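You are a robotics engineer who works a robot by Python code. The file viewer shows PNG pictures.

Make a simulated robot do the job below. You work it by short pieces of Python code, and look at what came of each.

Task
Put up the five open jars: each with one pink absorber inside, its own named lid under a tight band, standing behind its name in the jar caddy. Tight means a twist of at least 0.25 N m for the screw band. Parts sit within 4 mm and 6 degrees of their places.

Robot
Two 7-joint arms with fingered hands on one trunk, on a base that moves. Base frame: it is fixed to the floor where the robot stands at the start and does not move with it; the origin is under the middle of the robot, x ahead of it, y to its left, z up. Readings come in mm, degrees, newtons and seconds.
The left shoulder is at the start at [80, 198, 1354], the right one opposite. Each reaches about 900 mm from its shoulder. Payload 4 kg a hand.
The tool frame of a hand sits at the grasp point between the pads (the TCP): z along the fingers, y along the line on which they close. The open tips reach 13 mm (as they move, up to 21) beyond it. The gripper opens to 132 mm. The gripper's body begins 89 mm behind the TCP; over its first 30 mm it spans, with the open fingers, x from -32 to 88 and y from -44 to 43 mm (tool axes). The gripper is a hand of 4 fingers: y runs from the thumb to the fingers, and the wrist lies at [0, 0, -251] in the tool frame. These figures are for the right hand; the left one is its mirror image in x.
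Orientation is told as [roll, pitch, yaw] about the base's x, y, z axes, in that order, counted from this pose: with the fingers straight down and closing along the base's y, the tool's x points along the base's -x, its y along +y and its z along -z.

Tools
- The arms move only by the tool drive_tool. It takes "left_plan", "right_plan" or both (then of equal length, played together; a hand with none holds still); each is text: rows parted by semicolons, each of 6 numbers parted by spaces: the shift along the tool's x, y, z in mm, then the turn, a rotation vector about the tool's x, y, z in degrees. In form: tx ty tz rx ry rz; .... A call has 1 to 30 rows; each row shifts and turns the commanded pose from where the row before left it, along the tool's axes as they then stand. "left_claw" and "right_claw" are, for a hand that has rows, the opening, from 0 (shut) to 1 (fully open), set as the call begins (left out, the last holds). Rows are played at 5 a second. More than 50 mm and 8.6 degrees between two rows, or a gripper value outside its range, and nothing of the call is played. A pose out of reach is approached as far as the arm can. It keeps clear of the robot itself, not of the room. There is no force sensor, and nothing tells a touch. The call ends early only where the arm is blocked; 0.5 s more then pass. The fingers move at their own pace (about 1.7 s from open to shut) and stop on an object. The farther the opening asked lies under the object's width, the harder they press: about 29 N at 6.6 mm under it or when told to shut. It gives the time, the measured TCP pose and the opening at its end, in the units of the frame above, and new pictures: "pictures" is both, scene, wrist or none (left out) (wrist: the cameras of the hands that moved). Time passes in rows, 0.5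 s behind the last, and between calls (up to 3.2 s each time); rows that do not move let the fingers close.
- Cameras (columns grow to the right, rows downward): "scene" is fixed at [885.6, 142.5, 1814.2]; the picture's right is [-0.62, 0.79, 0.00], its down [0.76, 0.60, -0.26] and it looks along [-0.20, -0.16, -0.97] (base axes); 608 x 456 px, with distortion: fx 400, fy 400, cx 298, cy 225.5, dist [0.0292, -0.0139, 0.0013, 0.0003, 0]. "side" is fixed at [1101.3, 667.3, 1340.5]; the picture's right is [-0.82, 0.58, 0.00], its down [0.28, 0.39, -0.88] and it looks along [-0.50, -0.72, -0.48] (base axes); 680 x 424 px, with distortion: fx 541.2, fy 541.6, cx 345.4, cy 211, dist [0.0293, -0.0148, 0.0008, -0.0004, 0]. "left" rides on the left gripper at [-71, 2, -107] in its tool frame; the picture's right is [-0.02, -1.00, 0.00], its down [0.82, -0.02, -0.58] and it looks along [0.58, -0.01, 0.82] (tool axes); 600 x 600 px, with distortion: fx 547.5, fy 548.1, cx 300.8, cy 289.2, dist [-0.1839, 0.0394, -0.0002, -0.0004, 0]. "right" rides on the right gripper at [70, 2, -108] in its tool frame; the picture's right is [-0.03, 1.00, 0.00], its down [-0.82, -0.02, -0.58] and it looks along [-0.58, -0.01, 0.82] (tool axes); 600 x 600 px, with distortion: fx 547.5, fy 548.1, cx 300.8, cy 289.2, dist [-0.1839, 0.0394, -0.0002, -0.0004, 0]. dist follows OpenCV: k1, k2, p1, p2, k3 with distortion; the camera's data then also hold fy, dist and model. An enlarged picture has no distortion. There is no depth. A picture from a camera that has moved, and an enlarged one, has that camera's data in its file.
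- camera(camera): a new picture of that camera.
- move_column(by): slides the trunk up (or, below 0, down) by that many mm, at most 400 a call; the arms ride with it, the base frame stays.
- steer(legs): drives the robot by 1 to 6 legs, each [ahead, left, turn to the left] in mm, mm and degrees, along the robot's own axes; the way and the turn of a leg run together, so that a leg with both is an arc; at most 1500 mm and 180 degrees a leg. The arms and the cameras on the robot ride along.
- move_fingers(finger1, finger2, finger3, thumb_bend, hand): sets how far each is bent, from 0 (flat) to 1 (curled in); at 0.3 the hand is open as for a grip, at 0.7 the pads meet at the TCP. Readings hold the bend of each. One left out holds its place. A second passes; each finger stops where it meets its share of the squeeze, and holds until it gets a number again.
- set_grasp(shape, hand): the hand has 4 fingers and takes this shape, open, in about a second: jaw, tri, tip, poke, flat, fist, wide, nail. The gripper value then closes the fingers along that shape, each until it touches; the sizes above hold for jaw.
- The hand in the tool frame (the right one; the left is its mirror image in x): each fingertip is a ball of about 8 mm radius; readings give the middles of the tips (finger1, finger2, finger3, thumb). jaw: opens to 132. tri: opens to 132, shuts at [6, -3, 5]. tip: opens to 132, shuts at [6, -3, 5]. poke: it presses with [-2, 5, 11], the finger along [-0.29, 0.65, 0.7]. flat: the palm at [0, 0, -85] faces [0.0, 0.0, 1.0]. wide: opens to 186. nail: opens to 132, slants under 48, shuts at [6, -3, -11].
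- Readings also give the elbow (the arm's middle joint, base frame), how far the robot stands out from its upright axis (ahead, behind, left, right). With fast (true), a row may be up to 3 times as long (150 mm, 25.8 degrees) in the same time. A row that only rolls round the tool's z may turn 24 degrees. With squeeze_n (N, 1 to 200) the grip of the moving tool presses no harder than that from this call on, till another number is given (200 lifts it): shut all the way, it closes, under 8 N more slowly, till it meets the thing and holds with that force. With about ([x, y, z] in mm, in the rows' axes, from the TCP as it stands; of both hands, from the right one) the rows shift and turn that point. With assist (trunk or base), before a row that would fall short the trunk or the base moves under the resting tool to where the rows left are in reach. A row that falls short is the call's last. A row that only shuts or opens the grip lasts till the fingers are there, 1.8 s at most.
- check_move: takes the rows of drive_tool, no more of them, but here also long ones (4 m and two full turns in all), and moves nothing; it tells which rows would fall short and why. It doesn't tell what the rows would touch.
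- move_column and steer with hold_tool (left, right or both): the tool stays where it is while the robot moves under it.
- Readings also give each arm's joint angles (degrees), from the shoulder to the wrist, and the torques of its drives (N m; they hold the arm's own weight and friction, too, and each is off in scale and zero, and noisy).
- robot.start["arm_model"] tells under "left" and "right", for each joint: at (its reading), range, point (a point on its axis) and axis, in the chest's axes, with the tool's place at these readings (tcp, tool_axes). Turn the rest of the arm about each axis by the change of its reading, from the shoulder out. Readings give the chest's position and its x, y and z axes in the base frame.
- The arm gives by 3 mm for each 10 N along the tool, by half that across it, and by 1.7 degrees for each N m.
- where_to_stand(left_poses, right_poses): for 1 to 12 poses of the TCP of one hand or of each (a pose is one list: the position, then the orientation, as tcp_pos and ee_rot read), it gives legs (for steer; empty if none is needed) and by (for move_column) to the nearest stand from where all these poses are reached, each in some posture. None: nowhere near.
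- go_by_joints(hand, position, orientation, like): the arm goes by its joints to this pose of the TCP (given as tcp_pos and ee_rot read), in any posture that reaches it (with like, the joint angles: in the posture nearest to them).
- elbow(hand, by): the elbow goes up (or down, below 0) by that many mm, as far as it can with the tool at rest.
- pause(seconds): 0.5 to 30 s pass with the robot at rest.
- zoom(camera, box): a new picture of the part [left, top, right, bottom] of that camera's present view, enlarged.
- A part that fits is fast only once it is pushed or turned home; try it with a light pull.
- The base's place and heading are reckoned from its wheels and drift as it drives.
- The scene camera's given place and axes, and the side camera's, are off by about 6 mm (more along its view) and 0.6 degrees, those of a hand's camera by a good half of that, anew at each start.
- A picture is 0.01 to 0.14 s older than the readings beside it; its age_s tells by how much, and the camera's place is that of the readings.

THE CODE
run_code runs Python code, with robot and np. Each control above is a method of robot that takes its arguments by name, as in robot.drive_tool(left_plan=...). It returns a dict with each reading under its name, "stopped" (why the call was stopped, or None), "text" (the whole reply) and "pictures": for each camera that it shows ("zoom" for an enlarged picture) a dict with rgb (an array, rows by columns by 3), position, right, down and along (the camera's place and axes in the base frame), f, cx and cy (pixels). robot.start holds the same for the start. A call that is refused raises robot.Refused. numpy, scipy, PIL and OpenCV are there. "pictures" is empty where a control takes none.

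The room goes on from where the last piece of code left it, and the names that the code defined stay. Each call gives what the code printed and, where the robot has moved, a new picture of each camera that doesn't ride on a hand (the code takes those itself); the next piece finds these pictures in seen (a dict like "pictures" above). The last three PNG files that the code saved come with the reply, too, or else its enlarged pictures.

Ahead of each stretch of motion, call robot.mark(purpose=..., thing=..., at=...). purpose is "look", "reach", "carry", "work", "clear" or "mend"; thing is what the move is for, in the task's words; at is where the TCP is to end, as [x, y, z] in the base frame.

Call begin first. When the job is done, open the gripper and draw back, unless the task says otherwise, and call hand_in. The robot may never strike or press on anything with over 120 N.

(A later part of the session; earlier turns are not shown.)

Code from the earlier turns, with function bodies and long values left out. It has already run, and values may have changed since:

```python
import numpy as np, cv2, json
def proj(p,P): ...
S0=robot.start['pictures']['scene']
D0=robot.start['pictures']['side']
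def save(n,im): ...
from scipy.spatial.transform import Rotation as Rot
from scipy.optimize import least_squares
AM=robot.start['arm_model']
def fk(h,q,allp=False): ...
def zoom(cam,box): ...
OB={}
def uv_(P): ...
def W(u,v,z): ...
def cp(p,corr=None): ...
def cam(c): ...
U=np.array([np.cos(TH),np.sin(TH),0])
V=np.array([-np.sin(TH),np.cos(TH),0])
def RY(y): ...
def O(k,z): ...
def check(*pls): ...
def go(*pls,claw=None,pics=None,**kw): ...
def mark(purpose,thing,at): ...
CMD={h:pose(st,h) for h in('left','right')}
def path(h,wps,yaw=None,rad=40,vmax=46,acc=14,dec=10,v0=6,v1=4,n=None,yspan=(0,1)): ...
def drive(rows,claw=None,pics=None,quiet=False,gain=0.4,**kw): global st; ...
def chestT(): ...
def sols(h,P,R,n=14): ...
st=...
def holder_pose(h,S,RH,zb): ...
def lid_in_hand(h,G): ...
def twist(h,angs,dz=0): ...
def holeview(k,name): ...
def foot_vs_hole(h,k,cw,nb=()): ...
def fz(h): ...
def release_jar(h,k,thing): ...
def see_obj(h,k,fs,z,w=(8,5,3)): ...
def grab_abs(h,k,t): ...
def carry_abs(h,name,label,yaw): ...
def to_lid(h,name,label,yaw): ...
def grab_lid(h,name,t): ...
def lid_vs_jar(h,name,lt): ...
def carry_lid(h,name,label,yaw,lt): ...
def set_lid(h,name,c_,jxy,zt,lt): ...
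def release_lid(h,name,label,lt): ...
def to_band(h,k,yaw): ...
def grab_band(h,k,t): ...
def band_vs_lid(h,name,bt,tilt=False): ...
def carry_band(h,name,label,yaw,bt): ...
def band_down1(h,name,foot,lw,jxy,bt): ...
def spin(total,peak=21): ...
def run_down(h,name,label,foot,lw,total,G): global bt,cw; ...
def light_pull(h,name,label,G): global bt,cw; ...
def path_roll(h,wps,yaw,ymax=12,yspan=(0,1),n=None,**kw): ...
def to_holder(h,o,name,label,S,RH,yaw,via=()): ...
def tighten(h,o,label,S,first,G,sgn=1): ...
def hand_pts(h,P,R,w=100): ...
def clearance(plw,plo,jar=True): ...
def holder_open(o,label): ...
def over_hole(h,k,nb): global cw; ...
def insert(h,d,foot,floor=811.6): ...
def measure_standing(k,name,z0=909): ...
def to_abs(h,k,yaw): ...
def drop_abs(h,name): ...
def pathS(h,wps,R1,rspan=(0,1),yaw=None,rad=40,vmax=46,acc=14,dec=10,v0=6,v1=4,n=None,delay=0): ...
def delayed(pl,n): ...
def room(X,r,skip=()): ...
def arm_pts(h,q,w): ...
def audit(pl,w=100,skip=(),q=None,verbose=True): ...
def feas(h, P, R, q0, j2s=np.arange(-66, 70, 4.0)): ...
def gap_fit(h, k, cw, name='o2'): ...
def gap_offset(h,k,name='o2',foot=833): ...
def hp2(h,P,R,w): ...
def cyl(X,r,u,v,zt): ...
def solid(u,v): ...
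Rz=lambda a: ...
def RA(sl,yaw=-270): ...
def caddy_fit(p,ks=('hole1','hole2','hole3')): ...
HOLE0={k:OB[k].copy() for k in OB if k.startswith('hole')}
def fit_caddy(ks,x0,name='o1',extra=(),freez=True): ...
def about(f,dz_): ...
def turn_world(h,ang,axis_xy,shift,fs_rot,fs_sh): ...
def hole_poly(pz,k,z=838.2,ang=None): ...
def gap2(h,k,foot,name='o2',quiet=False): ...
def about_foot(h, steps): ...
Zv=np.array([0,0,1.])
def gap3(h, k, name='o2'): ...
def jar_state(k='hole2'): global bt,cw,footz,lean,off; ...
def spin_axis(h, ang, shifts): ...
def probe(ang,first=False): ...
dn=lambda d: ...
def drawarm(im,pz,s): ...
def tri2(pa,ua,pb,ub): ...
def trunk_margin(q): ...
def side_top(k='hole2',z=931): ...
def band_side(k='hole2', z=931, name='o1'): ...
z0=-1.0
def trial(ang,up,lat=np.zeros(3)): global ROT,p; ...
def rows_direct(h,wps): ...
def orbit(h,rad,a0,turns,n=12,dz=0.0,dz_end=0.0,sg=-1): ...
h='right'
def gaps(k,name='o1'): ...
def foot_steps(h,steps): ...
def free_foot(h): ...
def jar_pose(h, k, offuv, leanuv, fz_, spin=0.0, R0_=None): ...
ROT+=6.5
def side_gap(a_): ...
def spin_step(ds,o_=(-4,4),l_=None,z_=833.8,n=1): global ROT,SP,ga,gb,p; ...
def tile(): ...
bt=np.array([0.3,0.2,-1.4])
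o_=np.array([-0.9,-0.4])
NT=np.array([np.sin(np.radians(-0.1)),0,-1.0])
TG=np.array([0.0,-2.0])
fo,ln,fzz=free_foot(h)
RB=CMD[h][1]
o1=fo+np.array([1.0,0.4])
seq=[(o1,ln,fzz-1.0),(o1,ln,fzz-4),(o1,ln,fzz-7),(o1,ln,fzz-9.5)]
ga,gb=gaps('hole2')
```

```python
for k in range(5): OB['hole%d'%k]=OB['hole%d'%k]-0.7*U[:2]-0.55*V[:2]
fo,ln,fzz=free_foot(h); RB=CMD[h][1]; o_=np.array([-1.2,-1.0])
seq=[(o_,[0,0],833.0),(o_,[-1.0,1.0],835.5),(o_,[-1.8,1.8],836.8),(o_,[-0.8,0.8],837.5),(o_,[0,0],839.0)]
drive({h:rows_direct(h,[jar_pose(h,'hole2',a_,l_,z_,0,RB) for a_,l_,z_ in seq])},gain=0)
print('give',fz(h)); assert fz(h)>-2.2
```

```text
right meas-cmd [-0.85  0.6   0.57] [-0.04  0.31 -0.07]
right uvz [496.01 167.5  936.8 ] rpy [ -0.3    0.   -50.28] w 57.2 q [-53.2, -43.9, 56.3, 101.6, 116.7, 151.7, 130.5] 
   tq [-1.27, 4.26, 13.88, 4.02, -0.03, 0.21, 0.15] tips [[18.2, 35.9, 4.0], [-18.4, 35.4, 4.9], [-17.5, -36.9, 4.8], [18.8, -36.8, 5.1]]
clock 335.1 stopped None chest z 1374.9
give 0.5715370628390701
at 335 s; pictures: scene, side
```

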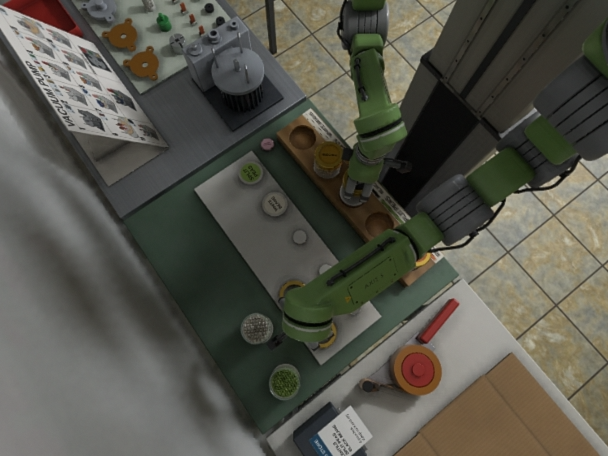

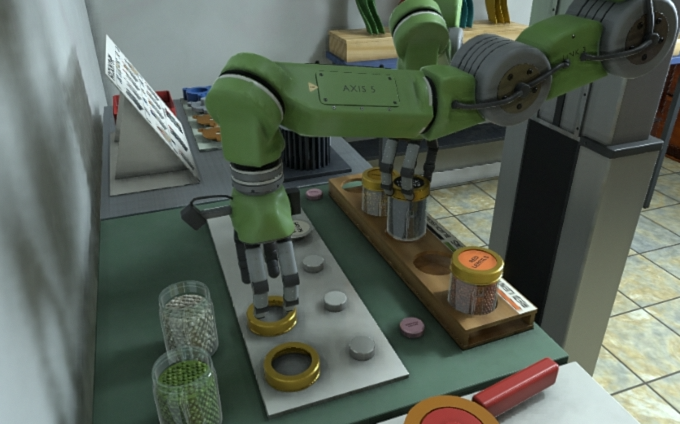

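```python
h0=uv_(OB['hole0']); h2=uv_(OB['hole2']); print(h0,h2,uv_(OB['hole1']))
Pe=O('hole0',841+98.5-1.1)-RY(-5.2)@np.r_[bt[:2],0]
pl=path(h,[CMD[h][0]+13*Zv,W(597,h2[1]-25,952),W(597,h0[1]+25,952),Pe+12*Zv,Pe],-5.2,rad=45,vmax=34,acc=7,dec=5,v0=5,v1=3)
PP=np.array([w_[0] for w_ in pl['wps']]); print('min dist to popcorn',np.linalg.norm(PP[:,:2]-OB['hole1'],axis=1).min(),len(PP),PP[:4,2])
qs=audit(pl); print([round(trunk_margin(q*np.array([-1,1,-1,1,-1,1,-1])),1) for q in qs][::3]); print(check(pl))
```

```text
[505.42 -40.59] [498.55 168.64] [501.87  64.09]
min dist to popcorn 95.15621425298792 15 [943.23 948.04 950.21 951.04]
right n 15 end q [  4. -66.  56. 117. 129. 136.  40.] err 0.0 {'hole1': (16, 14), 'pump': (74, 13)}
[-20, -2, -11, 3, 17]
every row is in reach
at 335 s; pictures: scene, side
```

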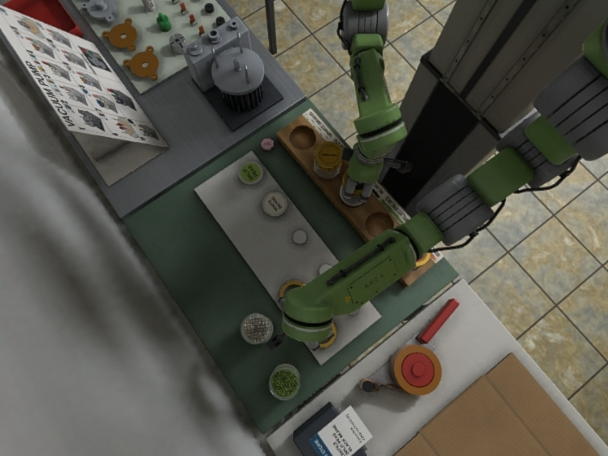

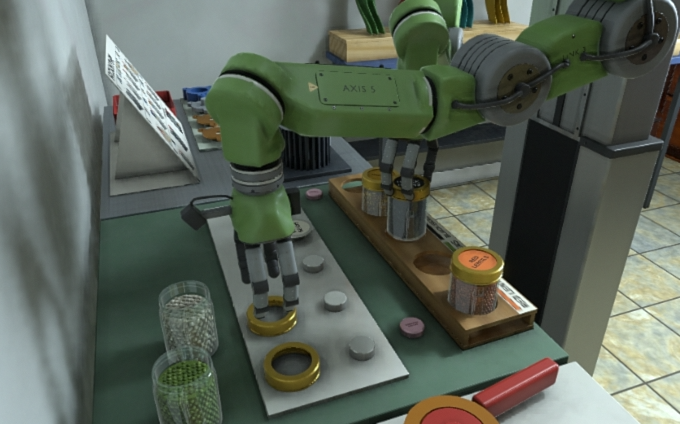

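```python
c_,A_=chestT(); print(c_,uv_(c_))
def ikj2(h,P,R,q0,j2):
    c,A=chestT(); Pt=A.T@(P-c); Rt=A.T@R; rg=np.array(AM[h]['range'])
    def f(x):
        q=np.r_[x[0],j2,x[1:]]; T,Ra=fk(h,q); return np.r_[T-Pt,200*Rot.from_matrix(Rt.T@Ra).as_rotvec()]
    ix=[0,2,3,4,5,6]; s=least_squares(f,np.clip(np.array(q0)[ix],rg[ix,0]+.1,rg[ix,1]-.1),bounds=(rg[ix,0],rg[ix,1])); return np.r_[s.x[0],j2,s.x[1:]],np.linalg.norm(s.fun)
for j2 in (-66,-55,-45,-38,-30):
    q,e=ikj2(h,Pe,RY(-5.2),qs[-1],j2); print(q.round(1),round(e,1),trunk_margin(q))
```

```text
[ 302.3   93.2 1374.9] [269.57 165.55]
[  3.8 -66.   56.3 116.7 128.8 136.3  40.5] 0.0 0
[  3.8 -55.   42.2 125.2 120.5 147.2  32.2] 0.0 0
[  3.8 -45.   28.2 133.5 110.7 158.7  22.4] 0.0 0
[  3.8 -38.   16.4 140.4 105.7 164.   17.4] 2.6 2
[  3.8 -30.    2.4 147.  105.7 164.   17.4] 9.2 21
at 335 s; pictures: none, as the robot has not moved
```

```python
Pe,Re=jar_pose(h,'hole0',(0,0),(0,1.1),841.5,0,RY(-5.2))
pl=path(h,[CMD[h][0]+13*Zv,W(597,h2[1]-25,952),W(597,h0[1]+30,952),Pe+12*Zv+8*V,Pe],-5.2,rad=45,vmax=34,acc=7,dec=5,v0=5,v1=3)
n=len(pl['wps']); tl=Rot.from_matrix(Re@RY(-5.2).T).as_rotvec()
pl['wps']=[(P_,Rot.from_rotvec(tl*min(1,2*(i+1)/n)).as_matrix()@R_) for i,(P_,R_) in enumerate(pl['wps'])]
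qs=audit(pl); print([trunk_margin(q) for q in qs])
mark('mend','black beans jar, trial in an empty hole',Pe)
go(pl,pics='wrist',gain=0); ROT+=45
p=jar_state('hole0'); print(st[h+'_joint torques'])
```

```text
right n 15 end q [  1. -66.  56. 117. 128. 136.  43.] err 0.0 {'hole1': (15, 14), 'pump': (77, 14)}
[103, 101, 97, 92, 84, 74, 63, 49, 34, 24, 20, 17, 14, 9, 6]
right meas-cmd [-1.1   0.09 -2.32] [-0.19  0.07 -0.28]
right uvz [504.43 -39.53 936.4 ] rpy [-1.3  -0.2  -5.48] w 57.2 q [1.3, -67.3, 58.3, 117.5, 125.6, 138.9, 40.8] 
   tq [-1.04, -0.38, 10.74, 3.98, -0.11, 0.2, 0.14] tips [[18.2, 35.9, 4.0], [-18.4, 35.4, 4.9], [-17.5, -36.9, 4.8], [17.8, -37.2, 5.4]]
clock 338.7 stopped None chest z 1362.8
right rows 15 err [-1.11  0.09 -2.32]
held: centre in tool [-0.41  0.43 -1.5 ] tilt in tool (deg) [-0.11 -0.22] world [ 479.24 -163.6   937.89] world tilt [0.28 1.05] med px 0.3 n 91
bt [-0.15  0.72 -0.66] foot z 839.0 give -1.3 dtq [ 1.08 -3.51 -3.43  0.25 -0.22 -0.06 -0.07]
foot - hole in UV [ 0.21 -1.18] hole shift [-0.48  0.57] res jar 0.05 hole 0.03 109
lean UV deg [-0.08  1.28]
[-1.04, -0.38, 10.74, 3.98, -0.11, 0.2, 0.14]
at 339 s; pictures: scene, side, o2.png, o3.png
```

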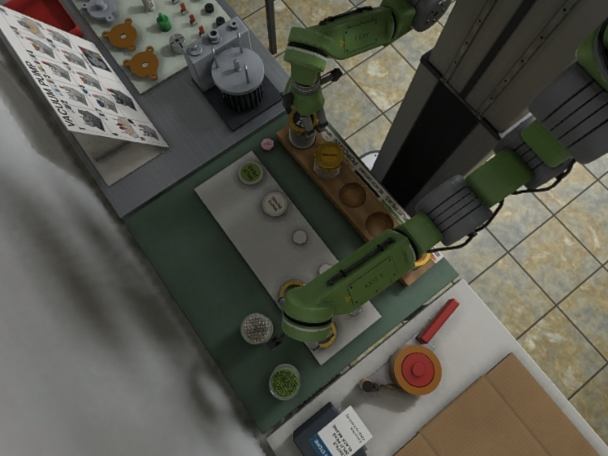

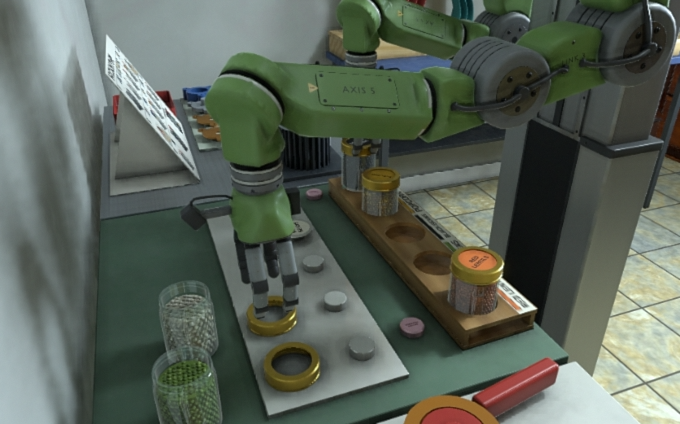

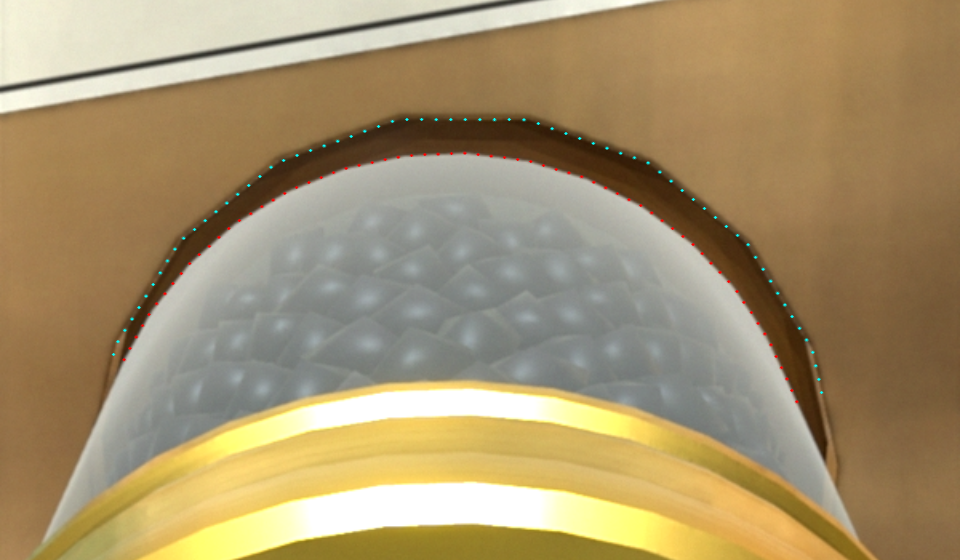

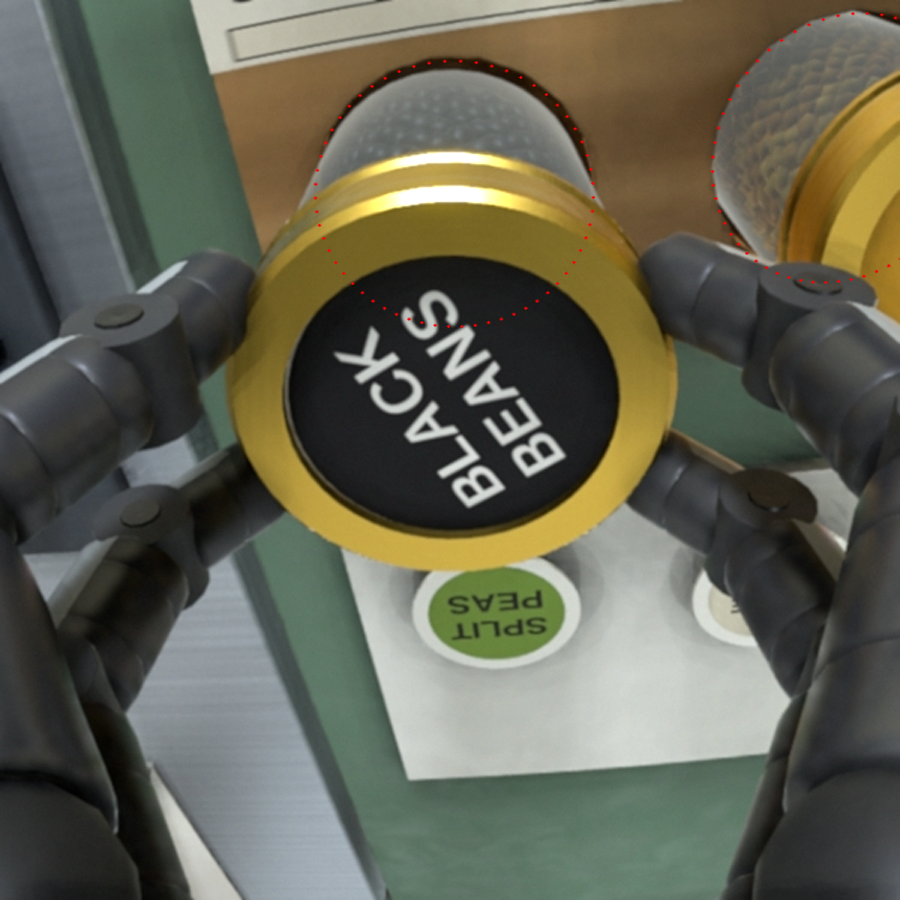

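```python
tq0=np.array(st[h+'_joint torques']); P0_,R0_=CMD[h]; d=-0.1*U+1.0*V
w=[(P0_+d-0.5*Zv,R0_),(P0_+d-4*Zv,R0_),(P0_+d-8*Zv,R0_),(P0_+d-12*Zv,R0_)]
drive({h:rows_direct(h,w)},pics='wrist',gain=0)
p=jar_state('hole0'); print(st[h+'_joint torques'])
```

```text
right meas-cmd [-0.16  1.1  -0.73] [-0.16  0.16  0.02]
right uvz [505.   -37.32 926.  ] rpy [-1.3  -0.1  -5.18] w 57.2 q [0.7, -65.6, 55.8, 117.2, 126.9, 137.0, 42.7] 
   tq [-0.84, -0.73, 9.91, 3.31, -0.05, 0.21, 0.24] tips [[18.2, 35.9, 4.0], [-18.4, 35.4, 4.9], [-17.5, -36.9, 4.8], [17.8, -37.2, 5.4]]
clock 340.0 stopped None chest z 1362.9
held: centre in tool [ 0.15 -0.88 -0.7 ] tilt in tool (deg) [-0.27 -0.27] world [ 479.37 -162.66  926.72] world tilt [0.5  0.91] med px 0.28 n 93
bt [-0.18  0.69 -0.76] foot z 828.2 give 0.3 dtq [ 0.2  -0.35 -0.83 -0.67  0.06  0.01  0.1 ]
foot - hole in UV [0.22 0.36] hole shift [-1.32  0.47] res jar 0.07 hole 0.04 112
lean UV deg [0.34 1.25]
[-0.84, -0.73, 9.91, 3.31, -0.05, 0.21, 0.24]
at 340 s; pictures: scene, side, o2.png, o3.png
```

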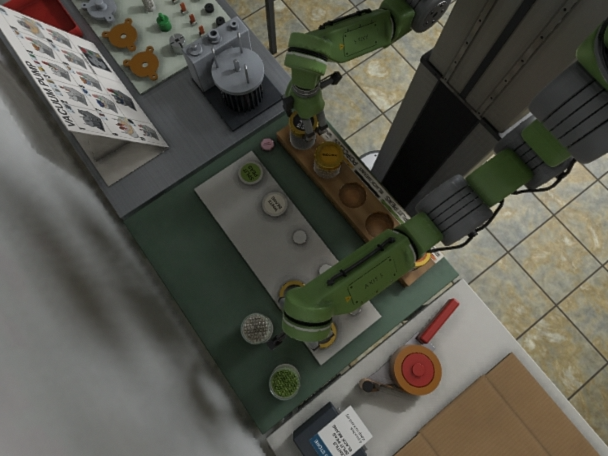

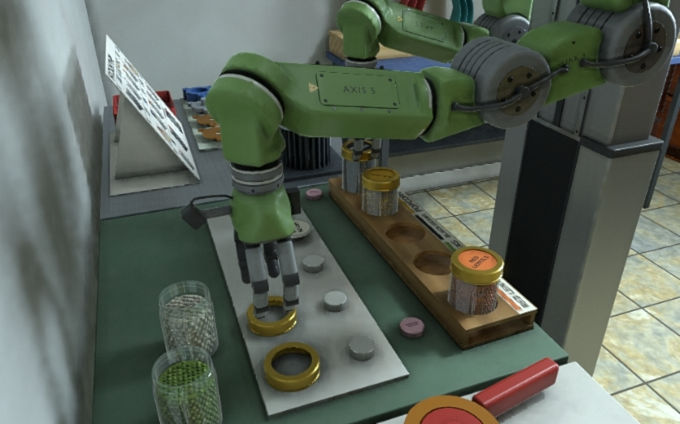

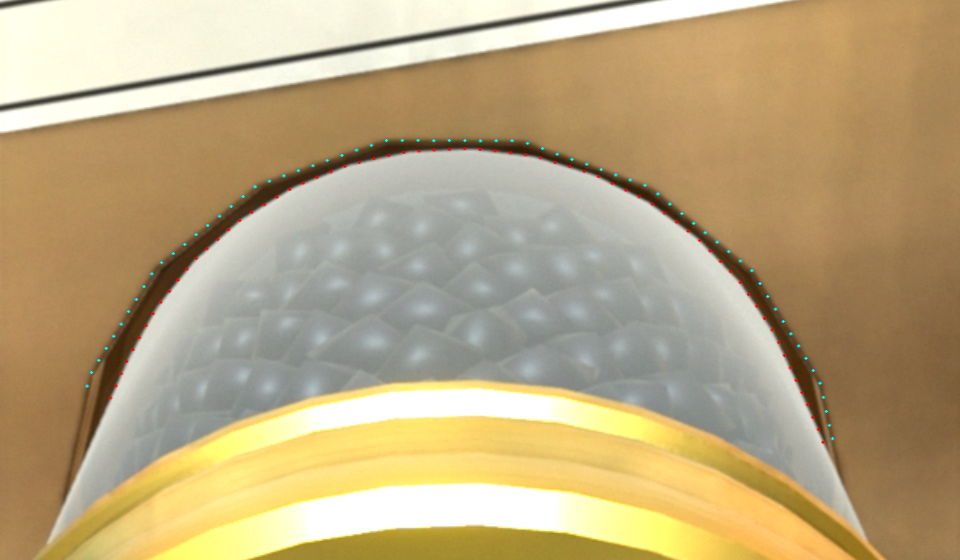

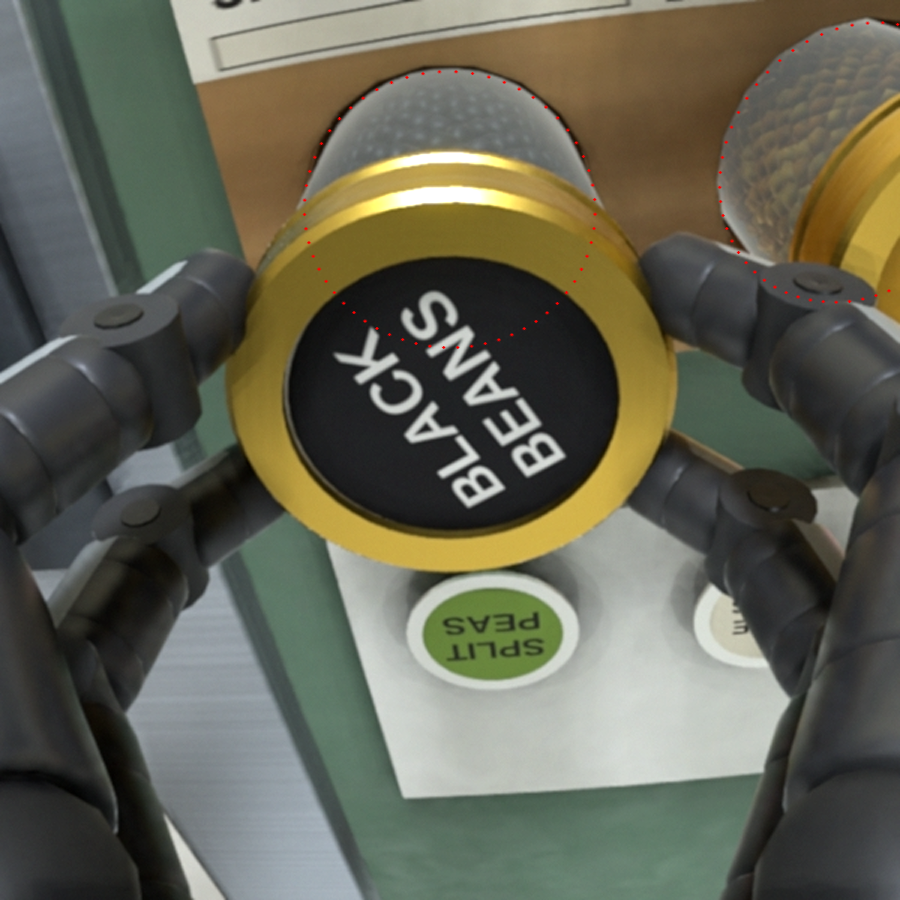

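```python
a=cam('scene'); b=cam('side')
def shift(p0,p1,X,hf=14):
    u,v=proj(cp(p0),np.array(X))[0]; u=int(u); v=int(v)
    A=cv2.cvtColor(p0['rgb'],cv2.COLOR_RGB2GRAY).astype(np.float32); B=cv2.cvtColor(p1['rgb'],cv2.COLOR_RGB2GRAY).astype(np.float32)
    T=A[v-hf:v+hf,u-hf:u+hf]; I=B[v-hf:v+hf,u-hf:u+hf]; M=np.eye(2,3,dtype=np.float32)
    try: cc,M=cv2.findTransformECC(T,I,M,cv2.MOTION_TRANSLATION,(3,100,1e-5),None,3); return M[:,2].round(2),round(cc,2)
    except Exception as e: return 'fail'
for nme,X in dict(lid_peas=O('lid_peas',828),lid_white=O('lid_white',828),abs0=O('abs0',811),jar_white=O('jar_white',890),jar_peas=O('jar_peas',890),band4=O('band4',826),abs4=O('abs4',811)).items():
    print(nme,shift(S0,a,X),shift(D0,b,X))
u,v=proj(cp(S0),O('hole2',825))[0]; z1=zoom('scene',[u-24,v-20,u+24,v+20]); u,v=proj(cp(D0),O('hole2',832))[0]; z2=zoom('side',[u-34,v-20,u+34,v+22])
def stretch(im):
    f=im.astype(np.float32); f=cv2.GaussianBlur(f,(0,0),1.0); lo,hi=np.percentile(f,[1,80]); return np.clip((f-lo)/(hi-lo)*235,0,255).astype(np.uint8)
save('o1',cv2.resize(stretch(z1['rgb']),None,fx=1.8,fy=1.8)); save('o2',cv2.resize(stretch(z2['rgb']),None,fx=1.8,fy=1.8))
print({k:uv_(OB[k]-HOLE0[k]).round(1) for k in HOLE0})
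```

```text
lid_peas (array([-0.09,  0.01], dtype=float32), 0.92) fail
lid_white (array([-0.07, -0.06], dtype=float32), 0.95) (array([ 1.12, -0.1 ], dtype=float32), 0.66)
abs0 (array([-0.32, -0.17], dtype=float32), 0.89) (array([-0.6 , -0.47], dtype=float32), 0.86)
jar_white (array([-1.25, -0.66], dtype=float32), 0.61) (array([ 0.48, -0.09], dtype=float32), 0.69)
jar_peas (array([-0.29, -0.01], dtype=float32), 0.86) fail
band4 fail (array([5.08, 0.39], dtype=float32), 0.85)
abs4 fail (array([-0.43,  0.14], dtype=float32), 0.93)
{'hole0': array([ 8.8, -5.7]), 'hole1': array([ 5.2, -5.8]), 'hole2': array([ 1.7, -5.8]), 'hole3': array([-1.8, -5.9]), 'hole4': array([-5.4, -6. ])}
at 340 s; pictures: o1.png, o2.png
```

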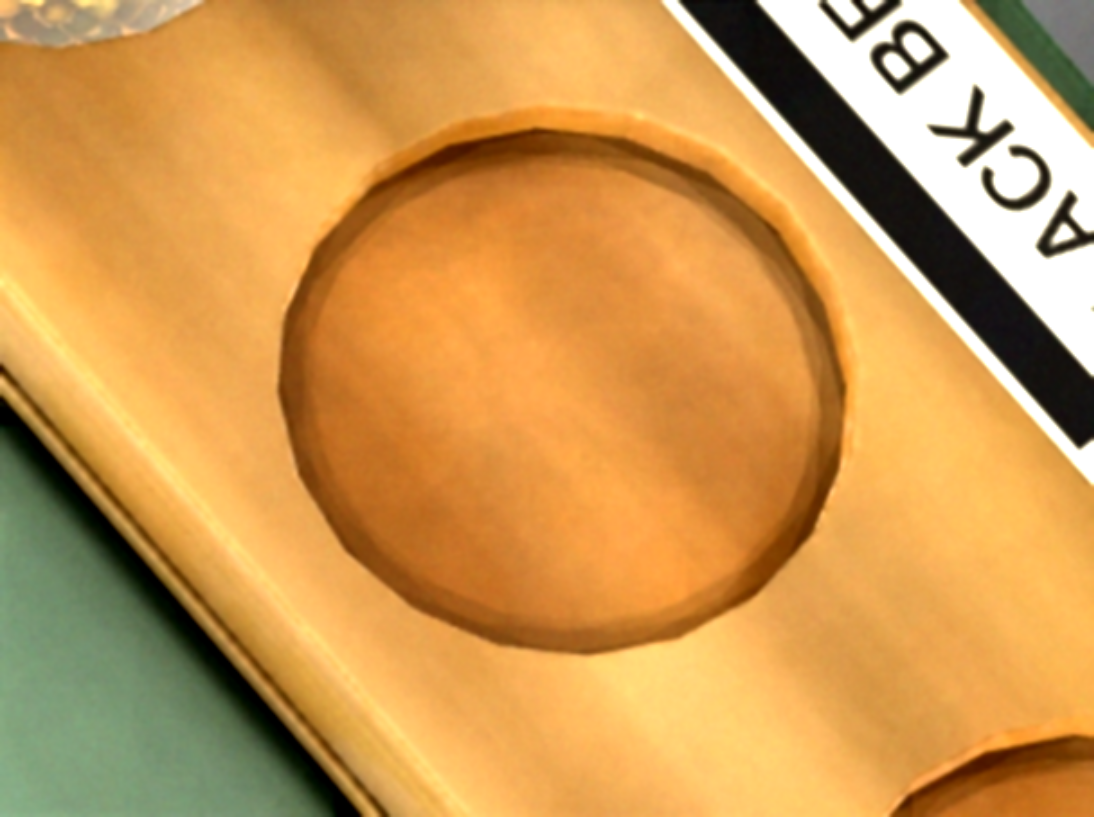

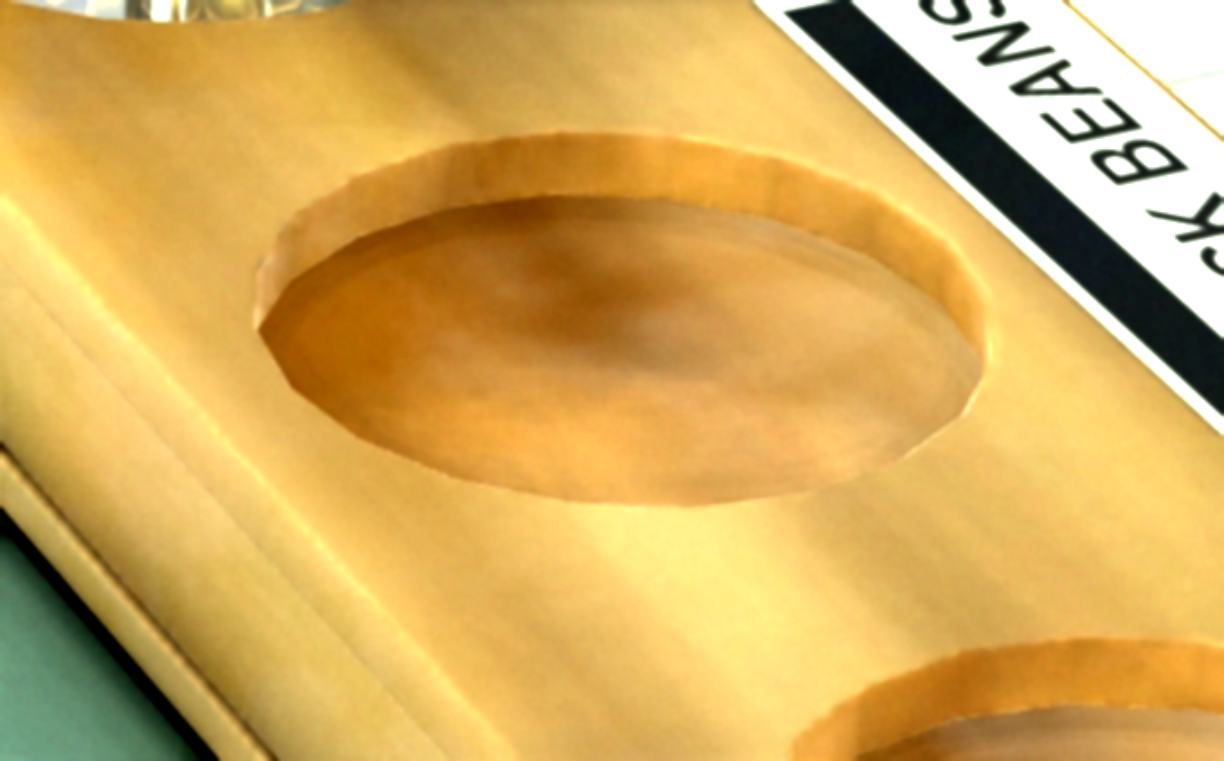

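```python
import inspect
print(OB); print(HOLE0)
a=robot.camera(camera='scene'); b=robot.camera(camera='side')
from PIL import Image
Image.fromarray(a['pictures']['scene']['rgb']).resize((1216,912),Image.LANCZOS).save('o1.png')
Image.fromarray(b['pictures']['side']['rgb']).resize((1360,848),Image.LANCZOS).save('o2.png')
```

```text
{'lid_peas': array([ 641.83, -211.69]), 'lid_white': array([ 669.27, -105.51]), 'lid_black': array([696.72,   0.72]), 'lid_lentil': array([724.17, 107.02]), 'lid_popcorn': array([751.62, 213.31]), 'band0': array([ 738.44, -236.52]), 'band1': array([ 765.92, -130.35]), 'band2': array([793.39, -24.18]), 'band3': array([820.86,  82.06]), 'band4': array([848.36, 188.34]), 'hole0': array([ 479.39, -165.17]), 'hole1': array([502.02, -62.91]), 'hole2': array([524.84,  39.18]), 'hole3': array([547.53, 141.64]), 'hole4': array([570.29, 243.77]), 'abs0': array([ 544.36, -236.82]), 'abs1': array([588.31, -76.67]), 'abs2': array([611.86, -13.89]), 'abs3': array([636.97,  76.33]), 'abs4': array([659.81, 213.69]), 'jar_popcorn': array([ 838.7 , -293.05]), 'jar_lentil': array([ 882.71, -185.44]), 'jar_black': array([935.54, -89.58]), 'jar_white': array([937.29,  64.65]), 'jar_peas': array([985.82, 188.36]), 'lidtmp': array([ 837.87, -289.88]), 'held': array([523.68,  46.77]), 'fin': array([502.24, -62.62])}
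{'hole0': array([ 472.31, -157.44]), 'hole1': array([498.39, -55.99]), 'hole2': array([524.63,  45.26]), 'hole3': array([550.77, 146.9 ]), 'hole4': array([576.96, 248.21])}
at 340 s; pictures: o1.png, o2.png
```

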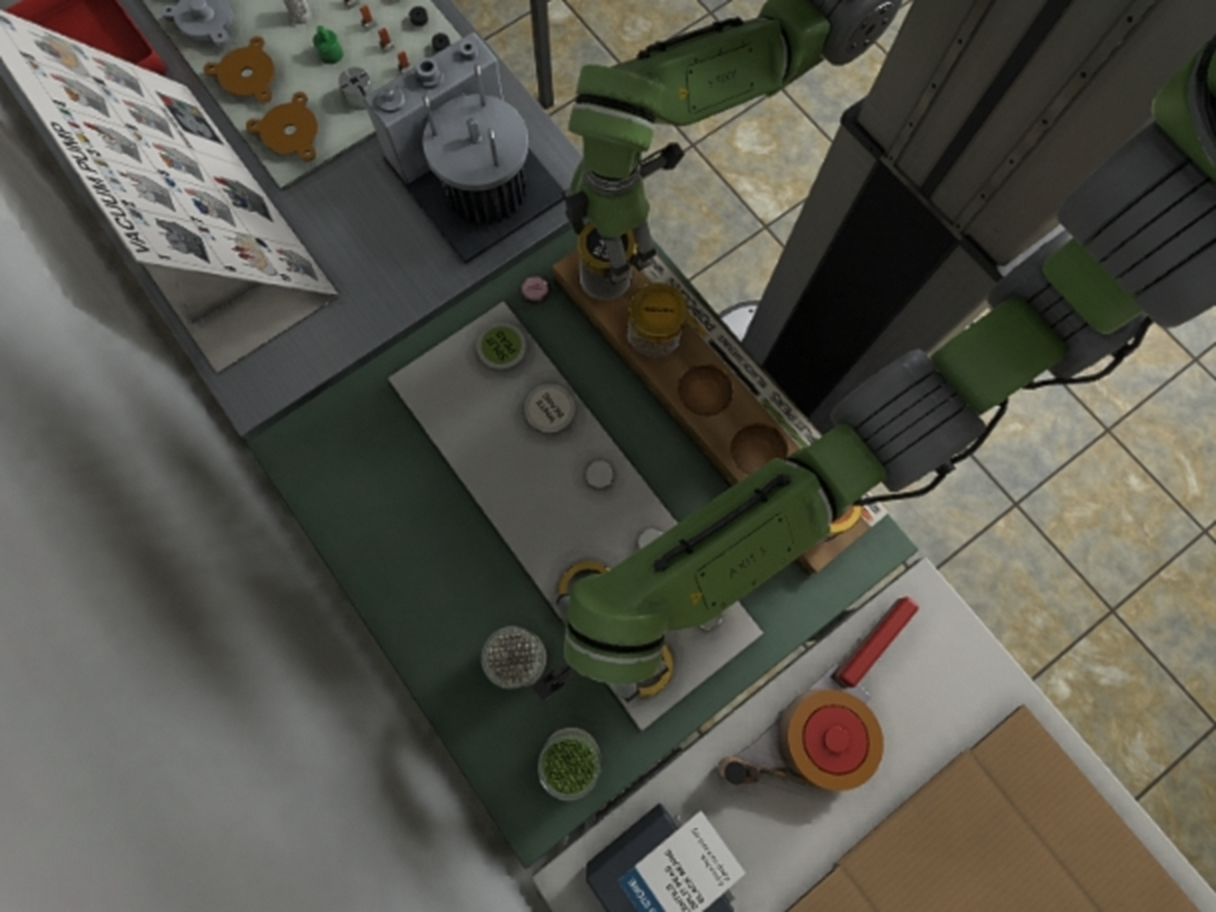

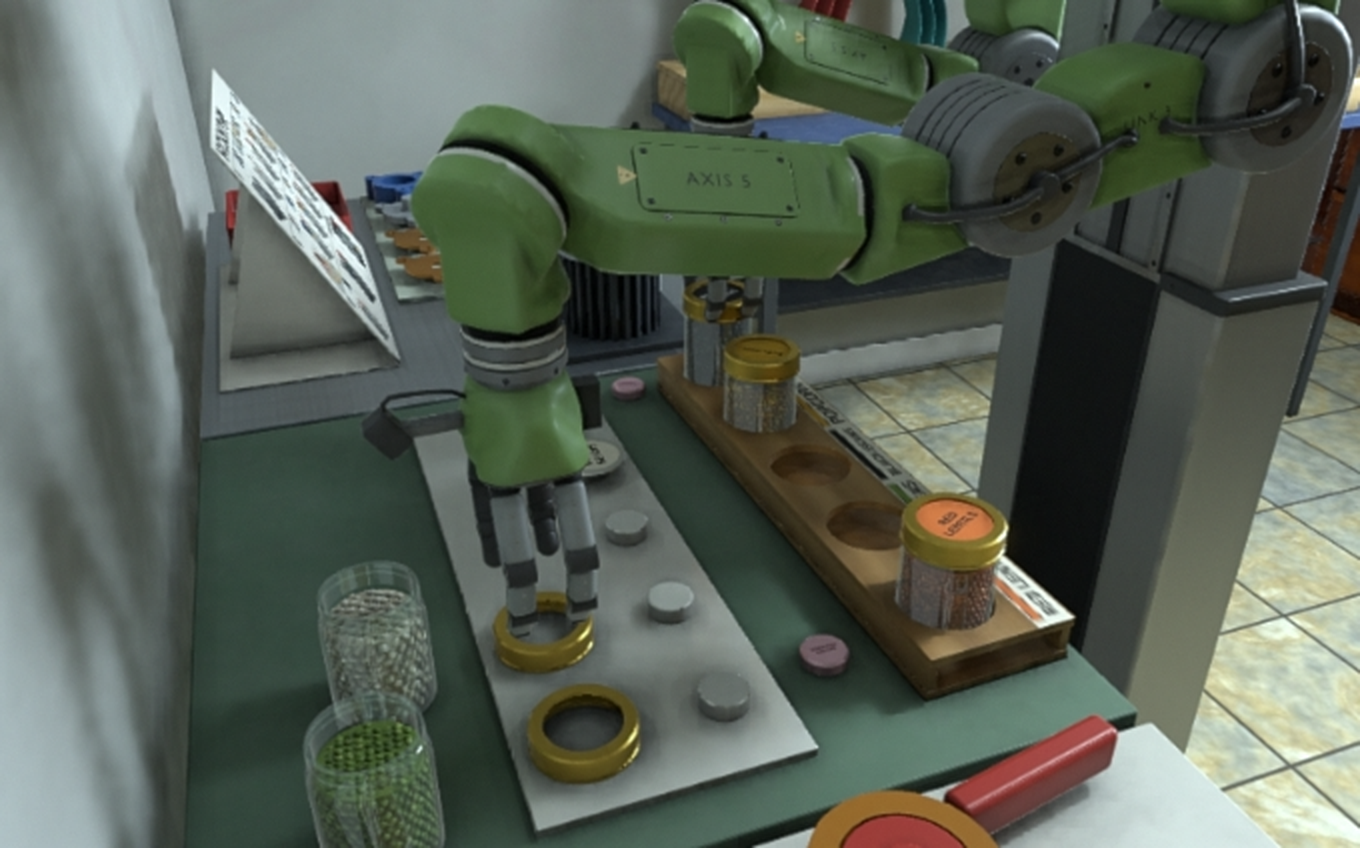

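```python
def enh(a,lo=None,hi=None,g=0.8):
    a=a.astype(float); lo=np.percentile(a,0.5) if lo is None else lo; hi=np.percentile(a,99) if hi is None else hi
    return (np.clip((a-lo)/(hi-lo),0,1)**g*255).astype(np.uint8)
ims=[]
for k in ('hole2','hole3'):
    u,v=proj(cp(D0),O(k,836))[0]; acc=np.mean([zoom('side',[u-28,v-16,u+28,v+16])['rgb'].astype(float) for i in range(6)],0); ims.append(enh(acc,5,110))
A=np.hstack([cv2.resize(i_,(680,389),interpolation=cv2.INTER_CUBIC) for i_ in ims]); ims=[]
for k in ('hole2','hole3'):
    u,v=proj(cp(S0),O(k,836))[0]; acc=np.mean([zoom('scene',[u-20,v-17,u+20,v+17])['rgb'].astype(float) for i in range(6)],0); ims.append(enh(acc,5,110))
B=np.hstack([cv2.resize(i_,(680,578),interpolation=cv2.INTER_CUBIC) for i_ in ims]); save('o1',np.vstack([A,B]))
u,v=proj(cp(D0),O('jar_white',815))[0]; acc=np.mean([zoom('side',[u-45,v-30,u+45,v+30])['rgb'].astype(float) for i in range(6)],0); save('o2',cv2.resize(enh(acc),None,fx=1.8,fy=1.8,interpolation=cv2.INTER_CUBIC))
u,v=proj(cp(D0),O('hole4',815))[0]; acc=np.mean([zoom('side',[u-50,v-30,u+70,v+60])['rgb'].astype(float) for i in range(6)],0); save('o3',cv2.resize(enh(acc,3,130),None,fx=1.8,fy=1.8,interpolation=cv2.INTER_CUBIC))
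```

```text
at 340 s; pictures: o1.png, o2.png, o3.png
```

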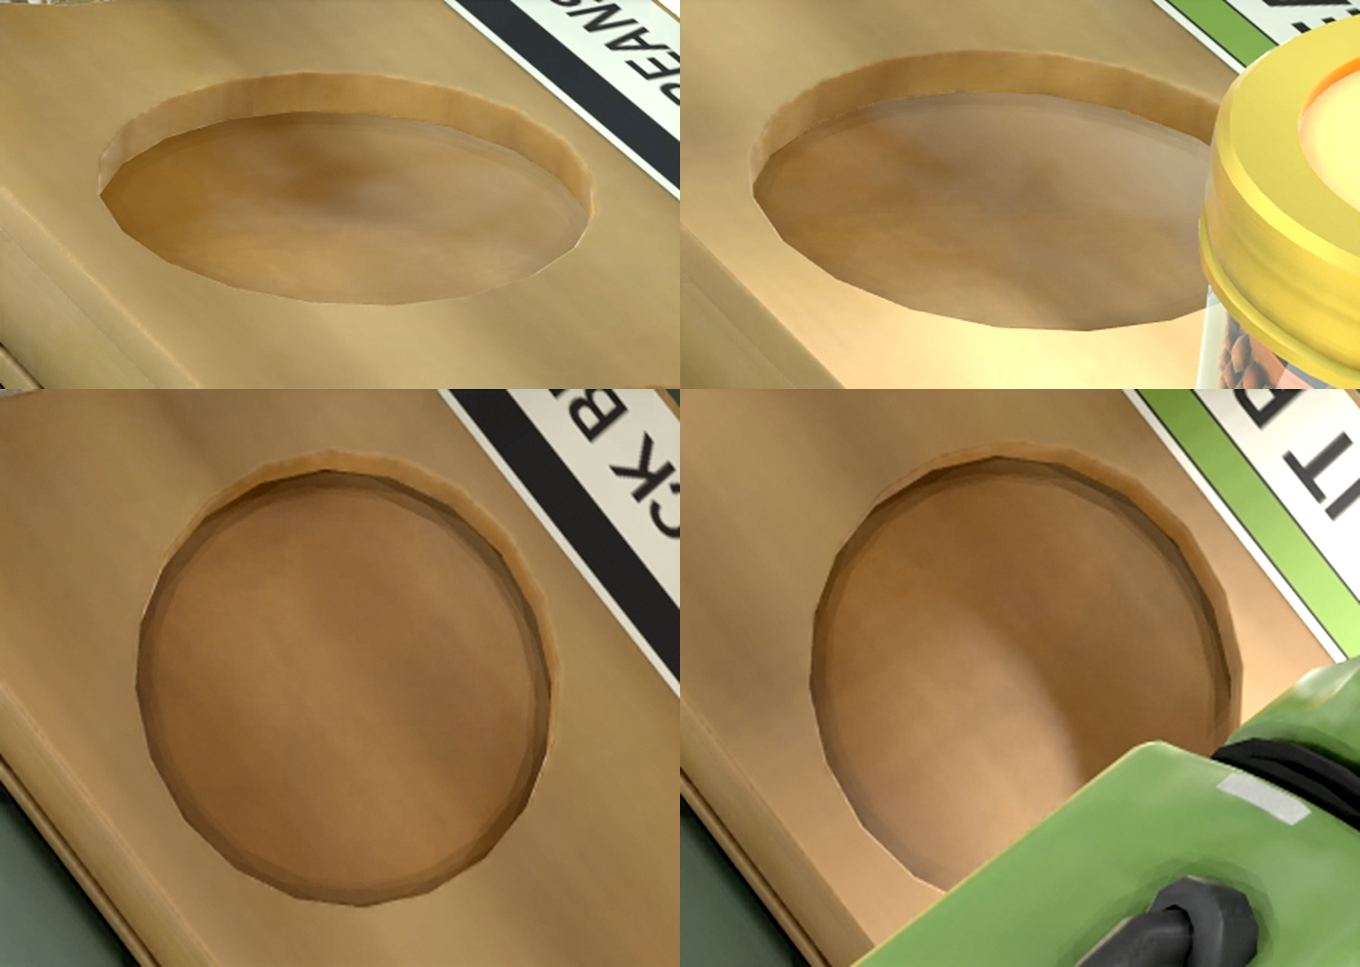

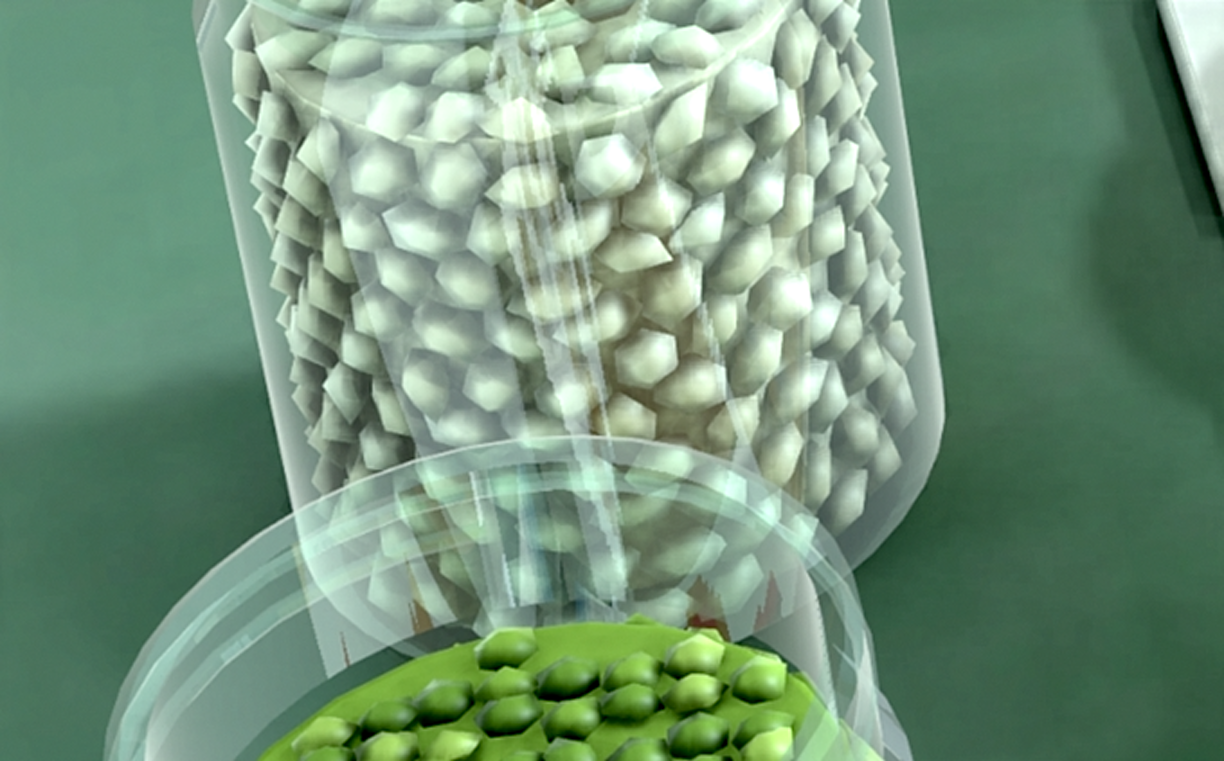

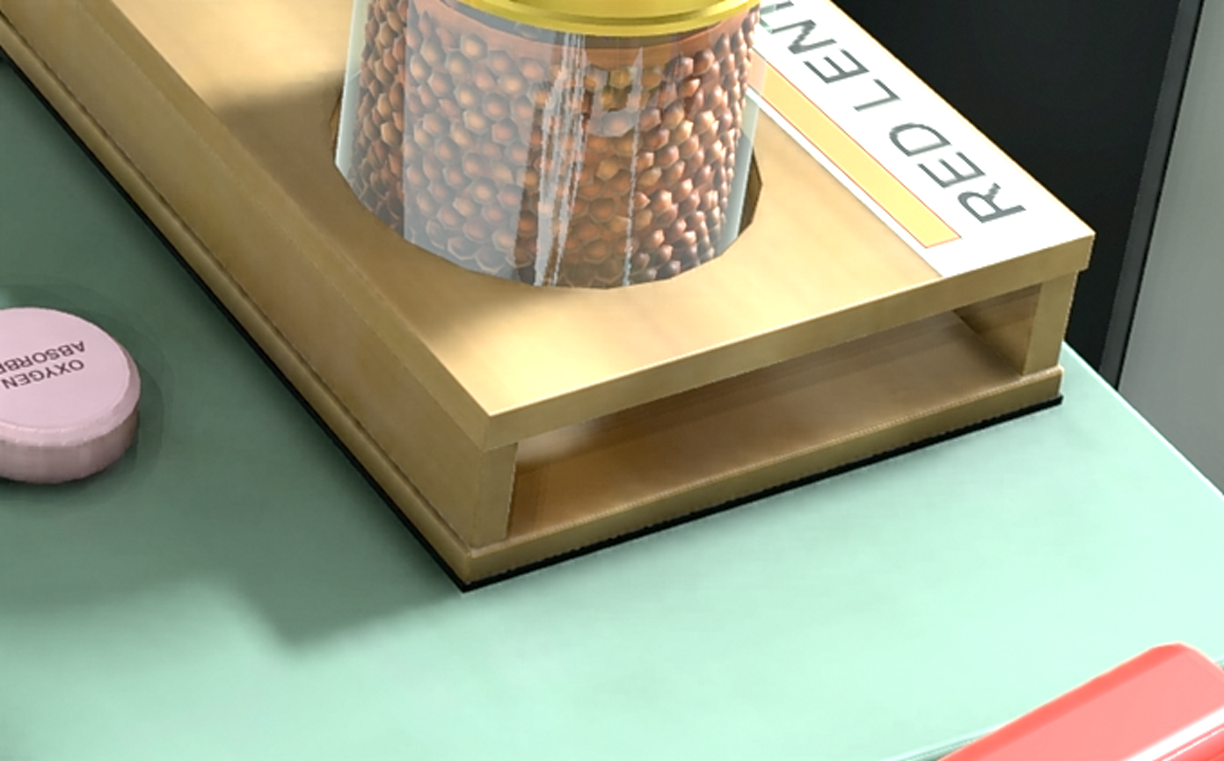

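```python
u,v=proj(cp(D0),O('jar_white',812))[0]
zs=[zoom('side',[u-2,v-20,u+34,v+20]) for i in range(6)]; p=zs[0]; acc=np.mean([z['rgb'].astype(float) for z in zs],0)
print(p['rgb'].shape,p['f'])
s=2.0; im=cv2.resize(enh(acc),None,fx=s,fy=s,interpolation=cv2.INTER_CUBIC)
t=np.linspace(0,2*np.pi,120)
for (r,z,col) in ((35,801.5,(255,0,0)),(35,809.5,(0,0,255)),(35,830,(255,255,0))):
    pts=np.c_[OB['jar_white'][0]+r*np.cos(t),OB['jar_white'][1]+r*np.sin(t),np.full_like(t,z)]
    for a_,b_ in (proj(cp(p),pts)+.5)*s-.5: cv2.circle(im,(int(a_*16),int(b_*16)),20,col,-1,cv2.LINE_AA,4)
save('o1',im)
pl=cam('left'); pr=cam('right'); save('o2',np.hstack([pl['rgb'],pr['rgb']]))
```

```text
(423, 680, 3) 5765.1
at 340 s; pictures: o1.png, o2.png
```

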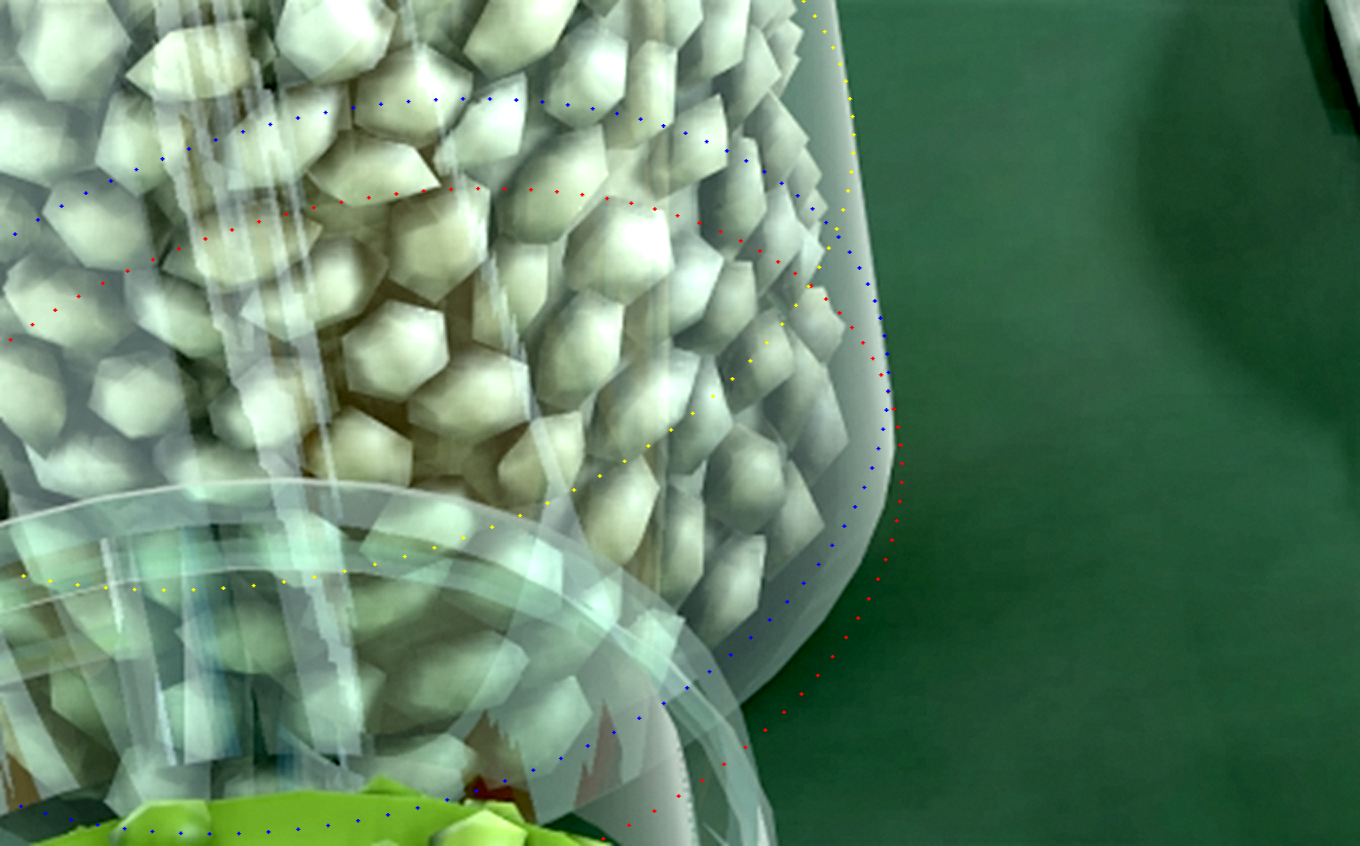

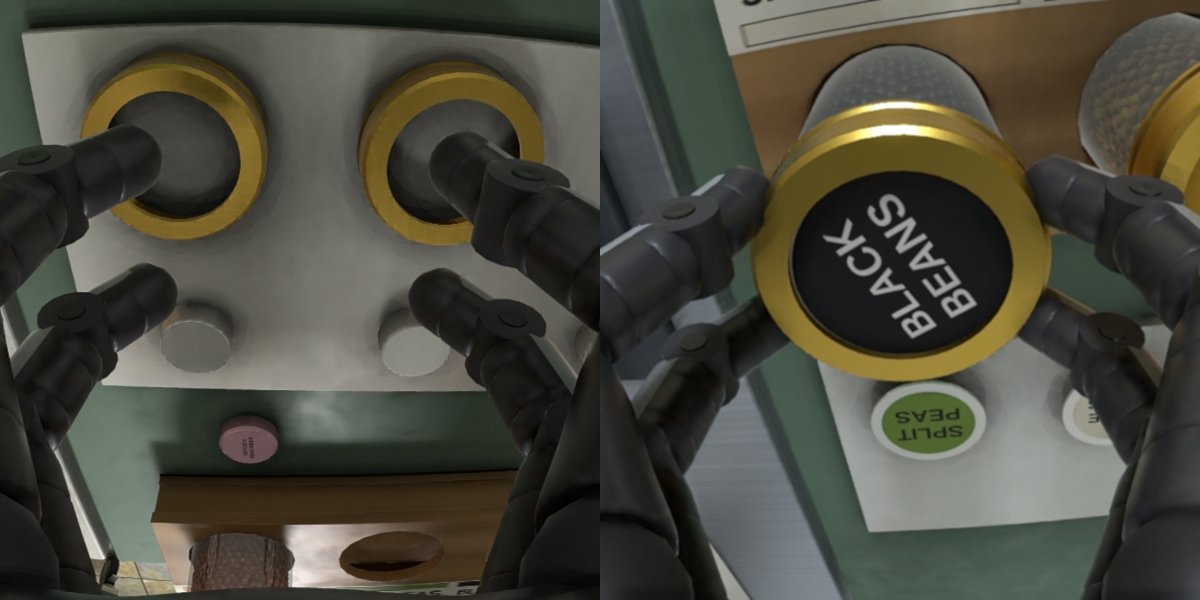

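```python
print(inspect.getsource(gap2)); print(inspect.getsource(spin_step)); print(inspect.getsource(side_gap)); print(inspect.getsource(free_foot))
st['pictures']['right']=cam('right')
jar_state('hole0')
print(ROT,NT,bt,z0,fz('right'))
```

```text
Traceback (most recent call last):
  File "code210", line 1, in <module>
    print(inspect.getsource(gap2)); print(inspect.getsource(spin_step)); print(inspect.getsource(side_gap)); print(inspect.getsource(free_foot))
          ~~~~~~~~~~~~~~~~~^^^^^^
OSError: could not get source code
at 340 s; pictures: none, as the robot has not moved
```

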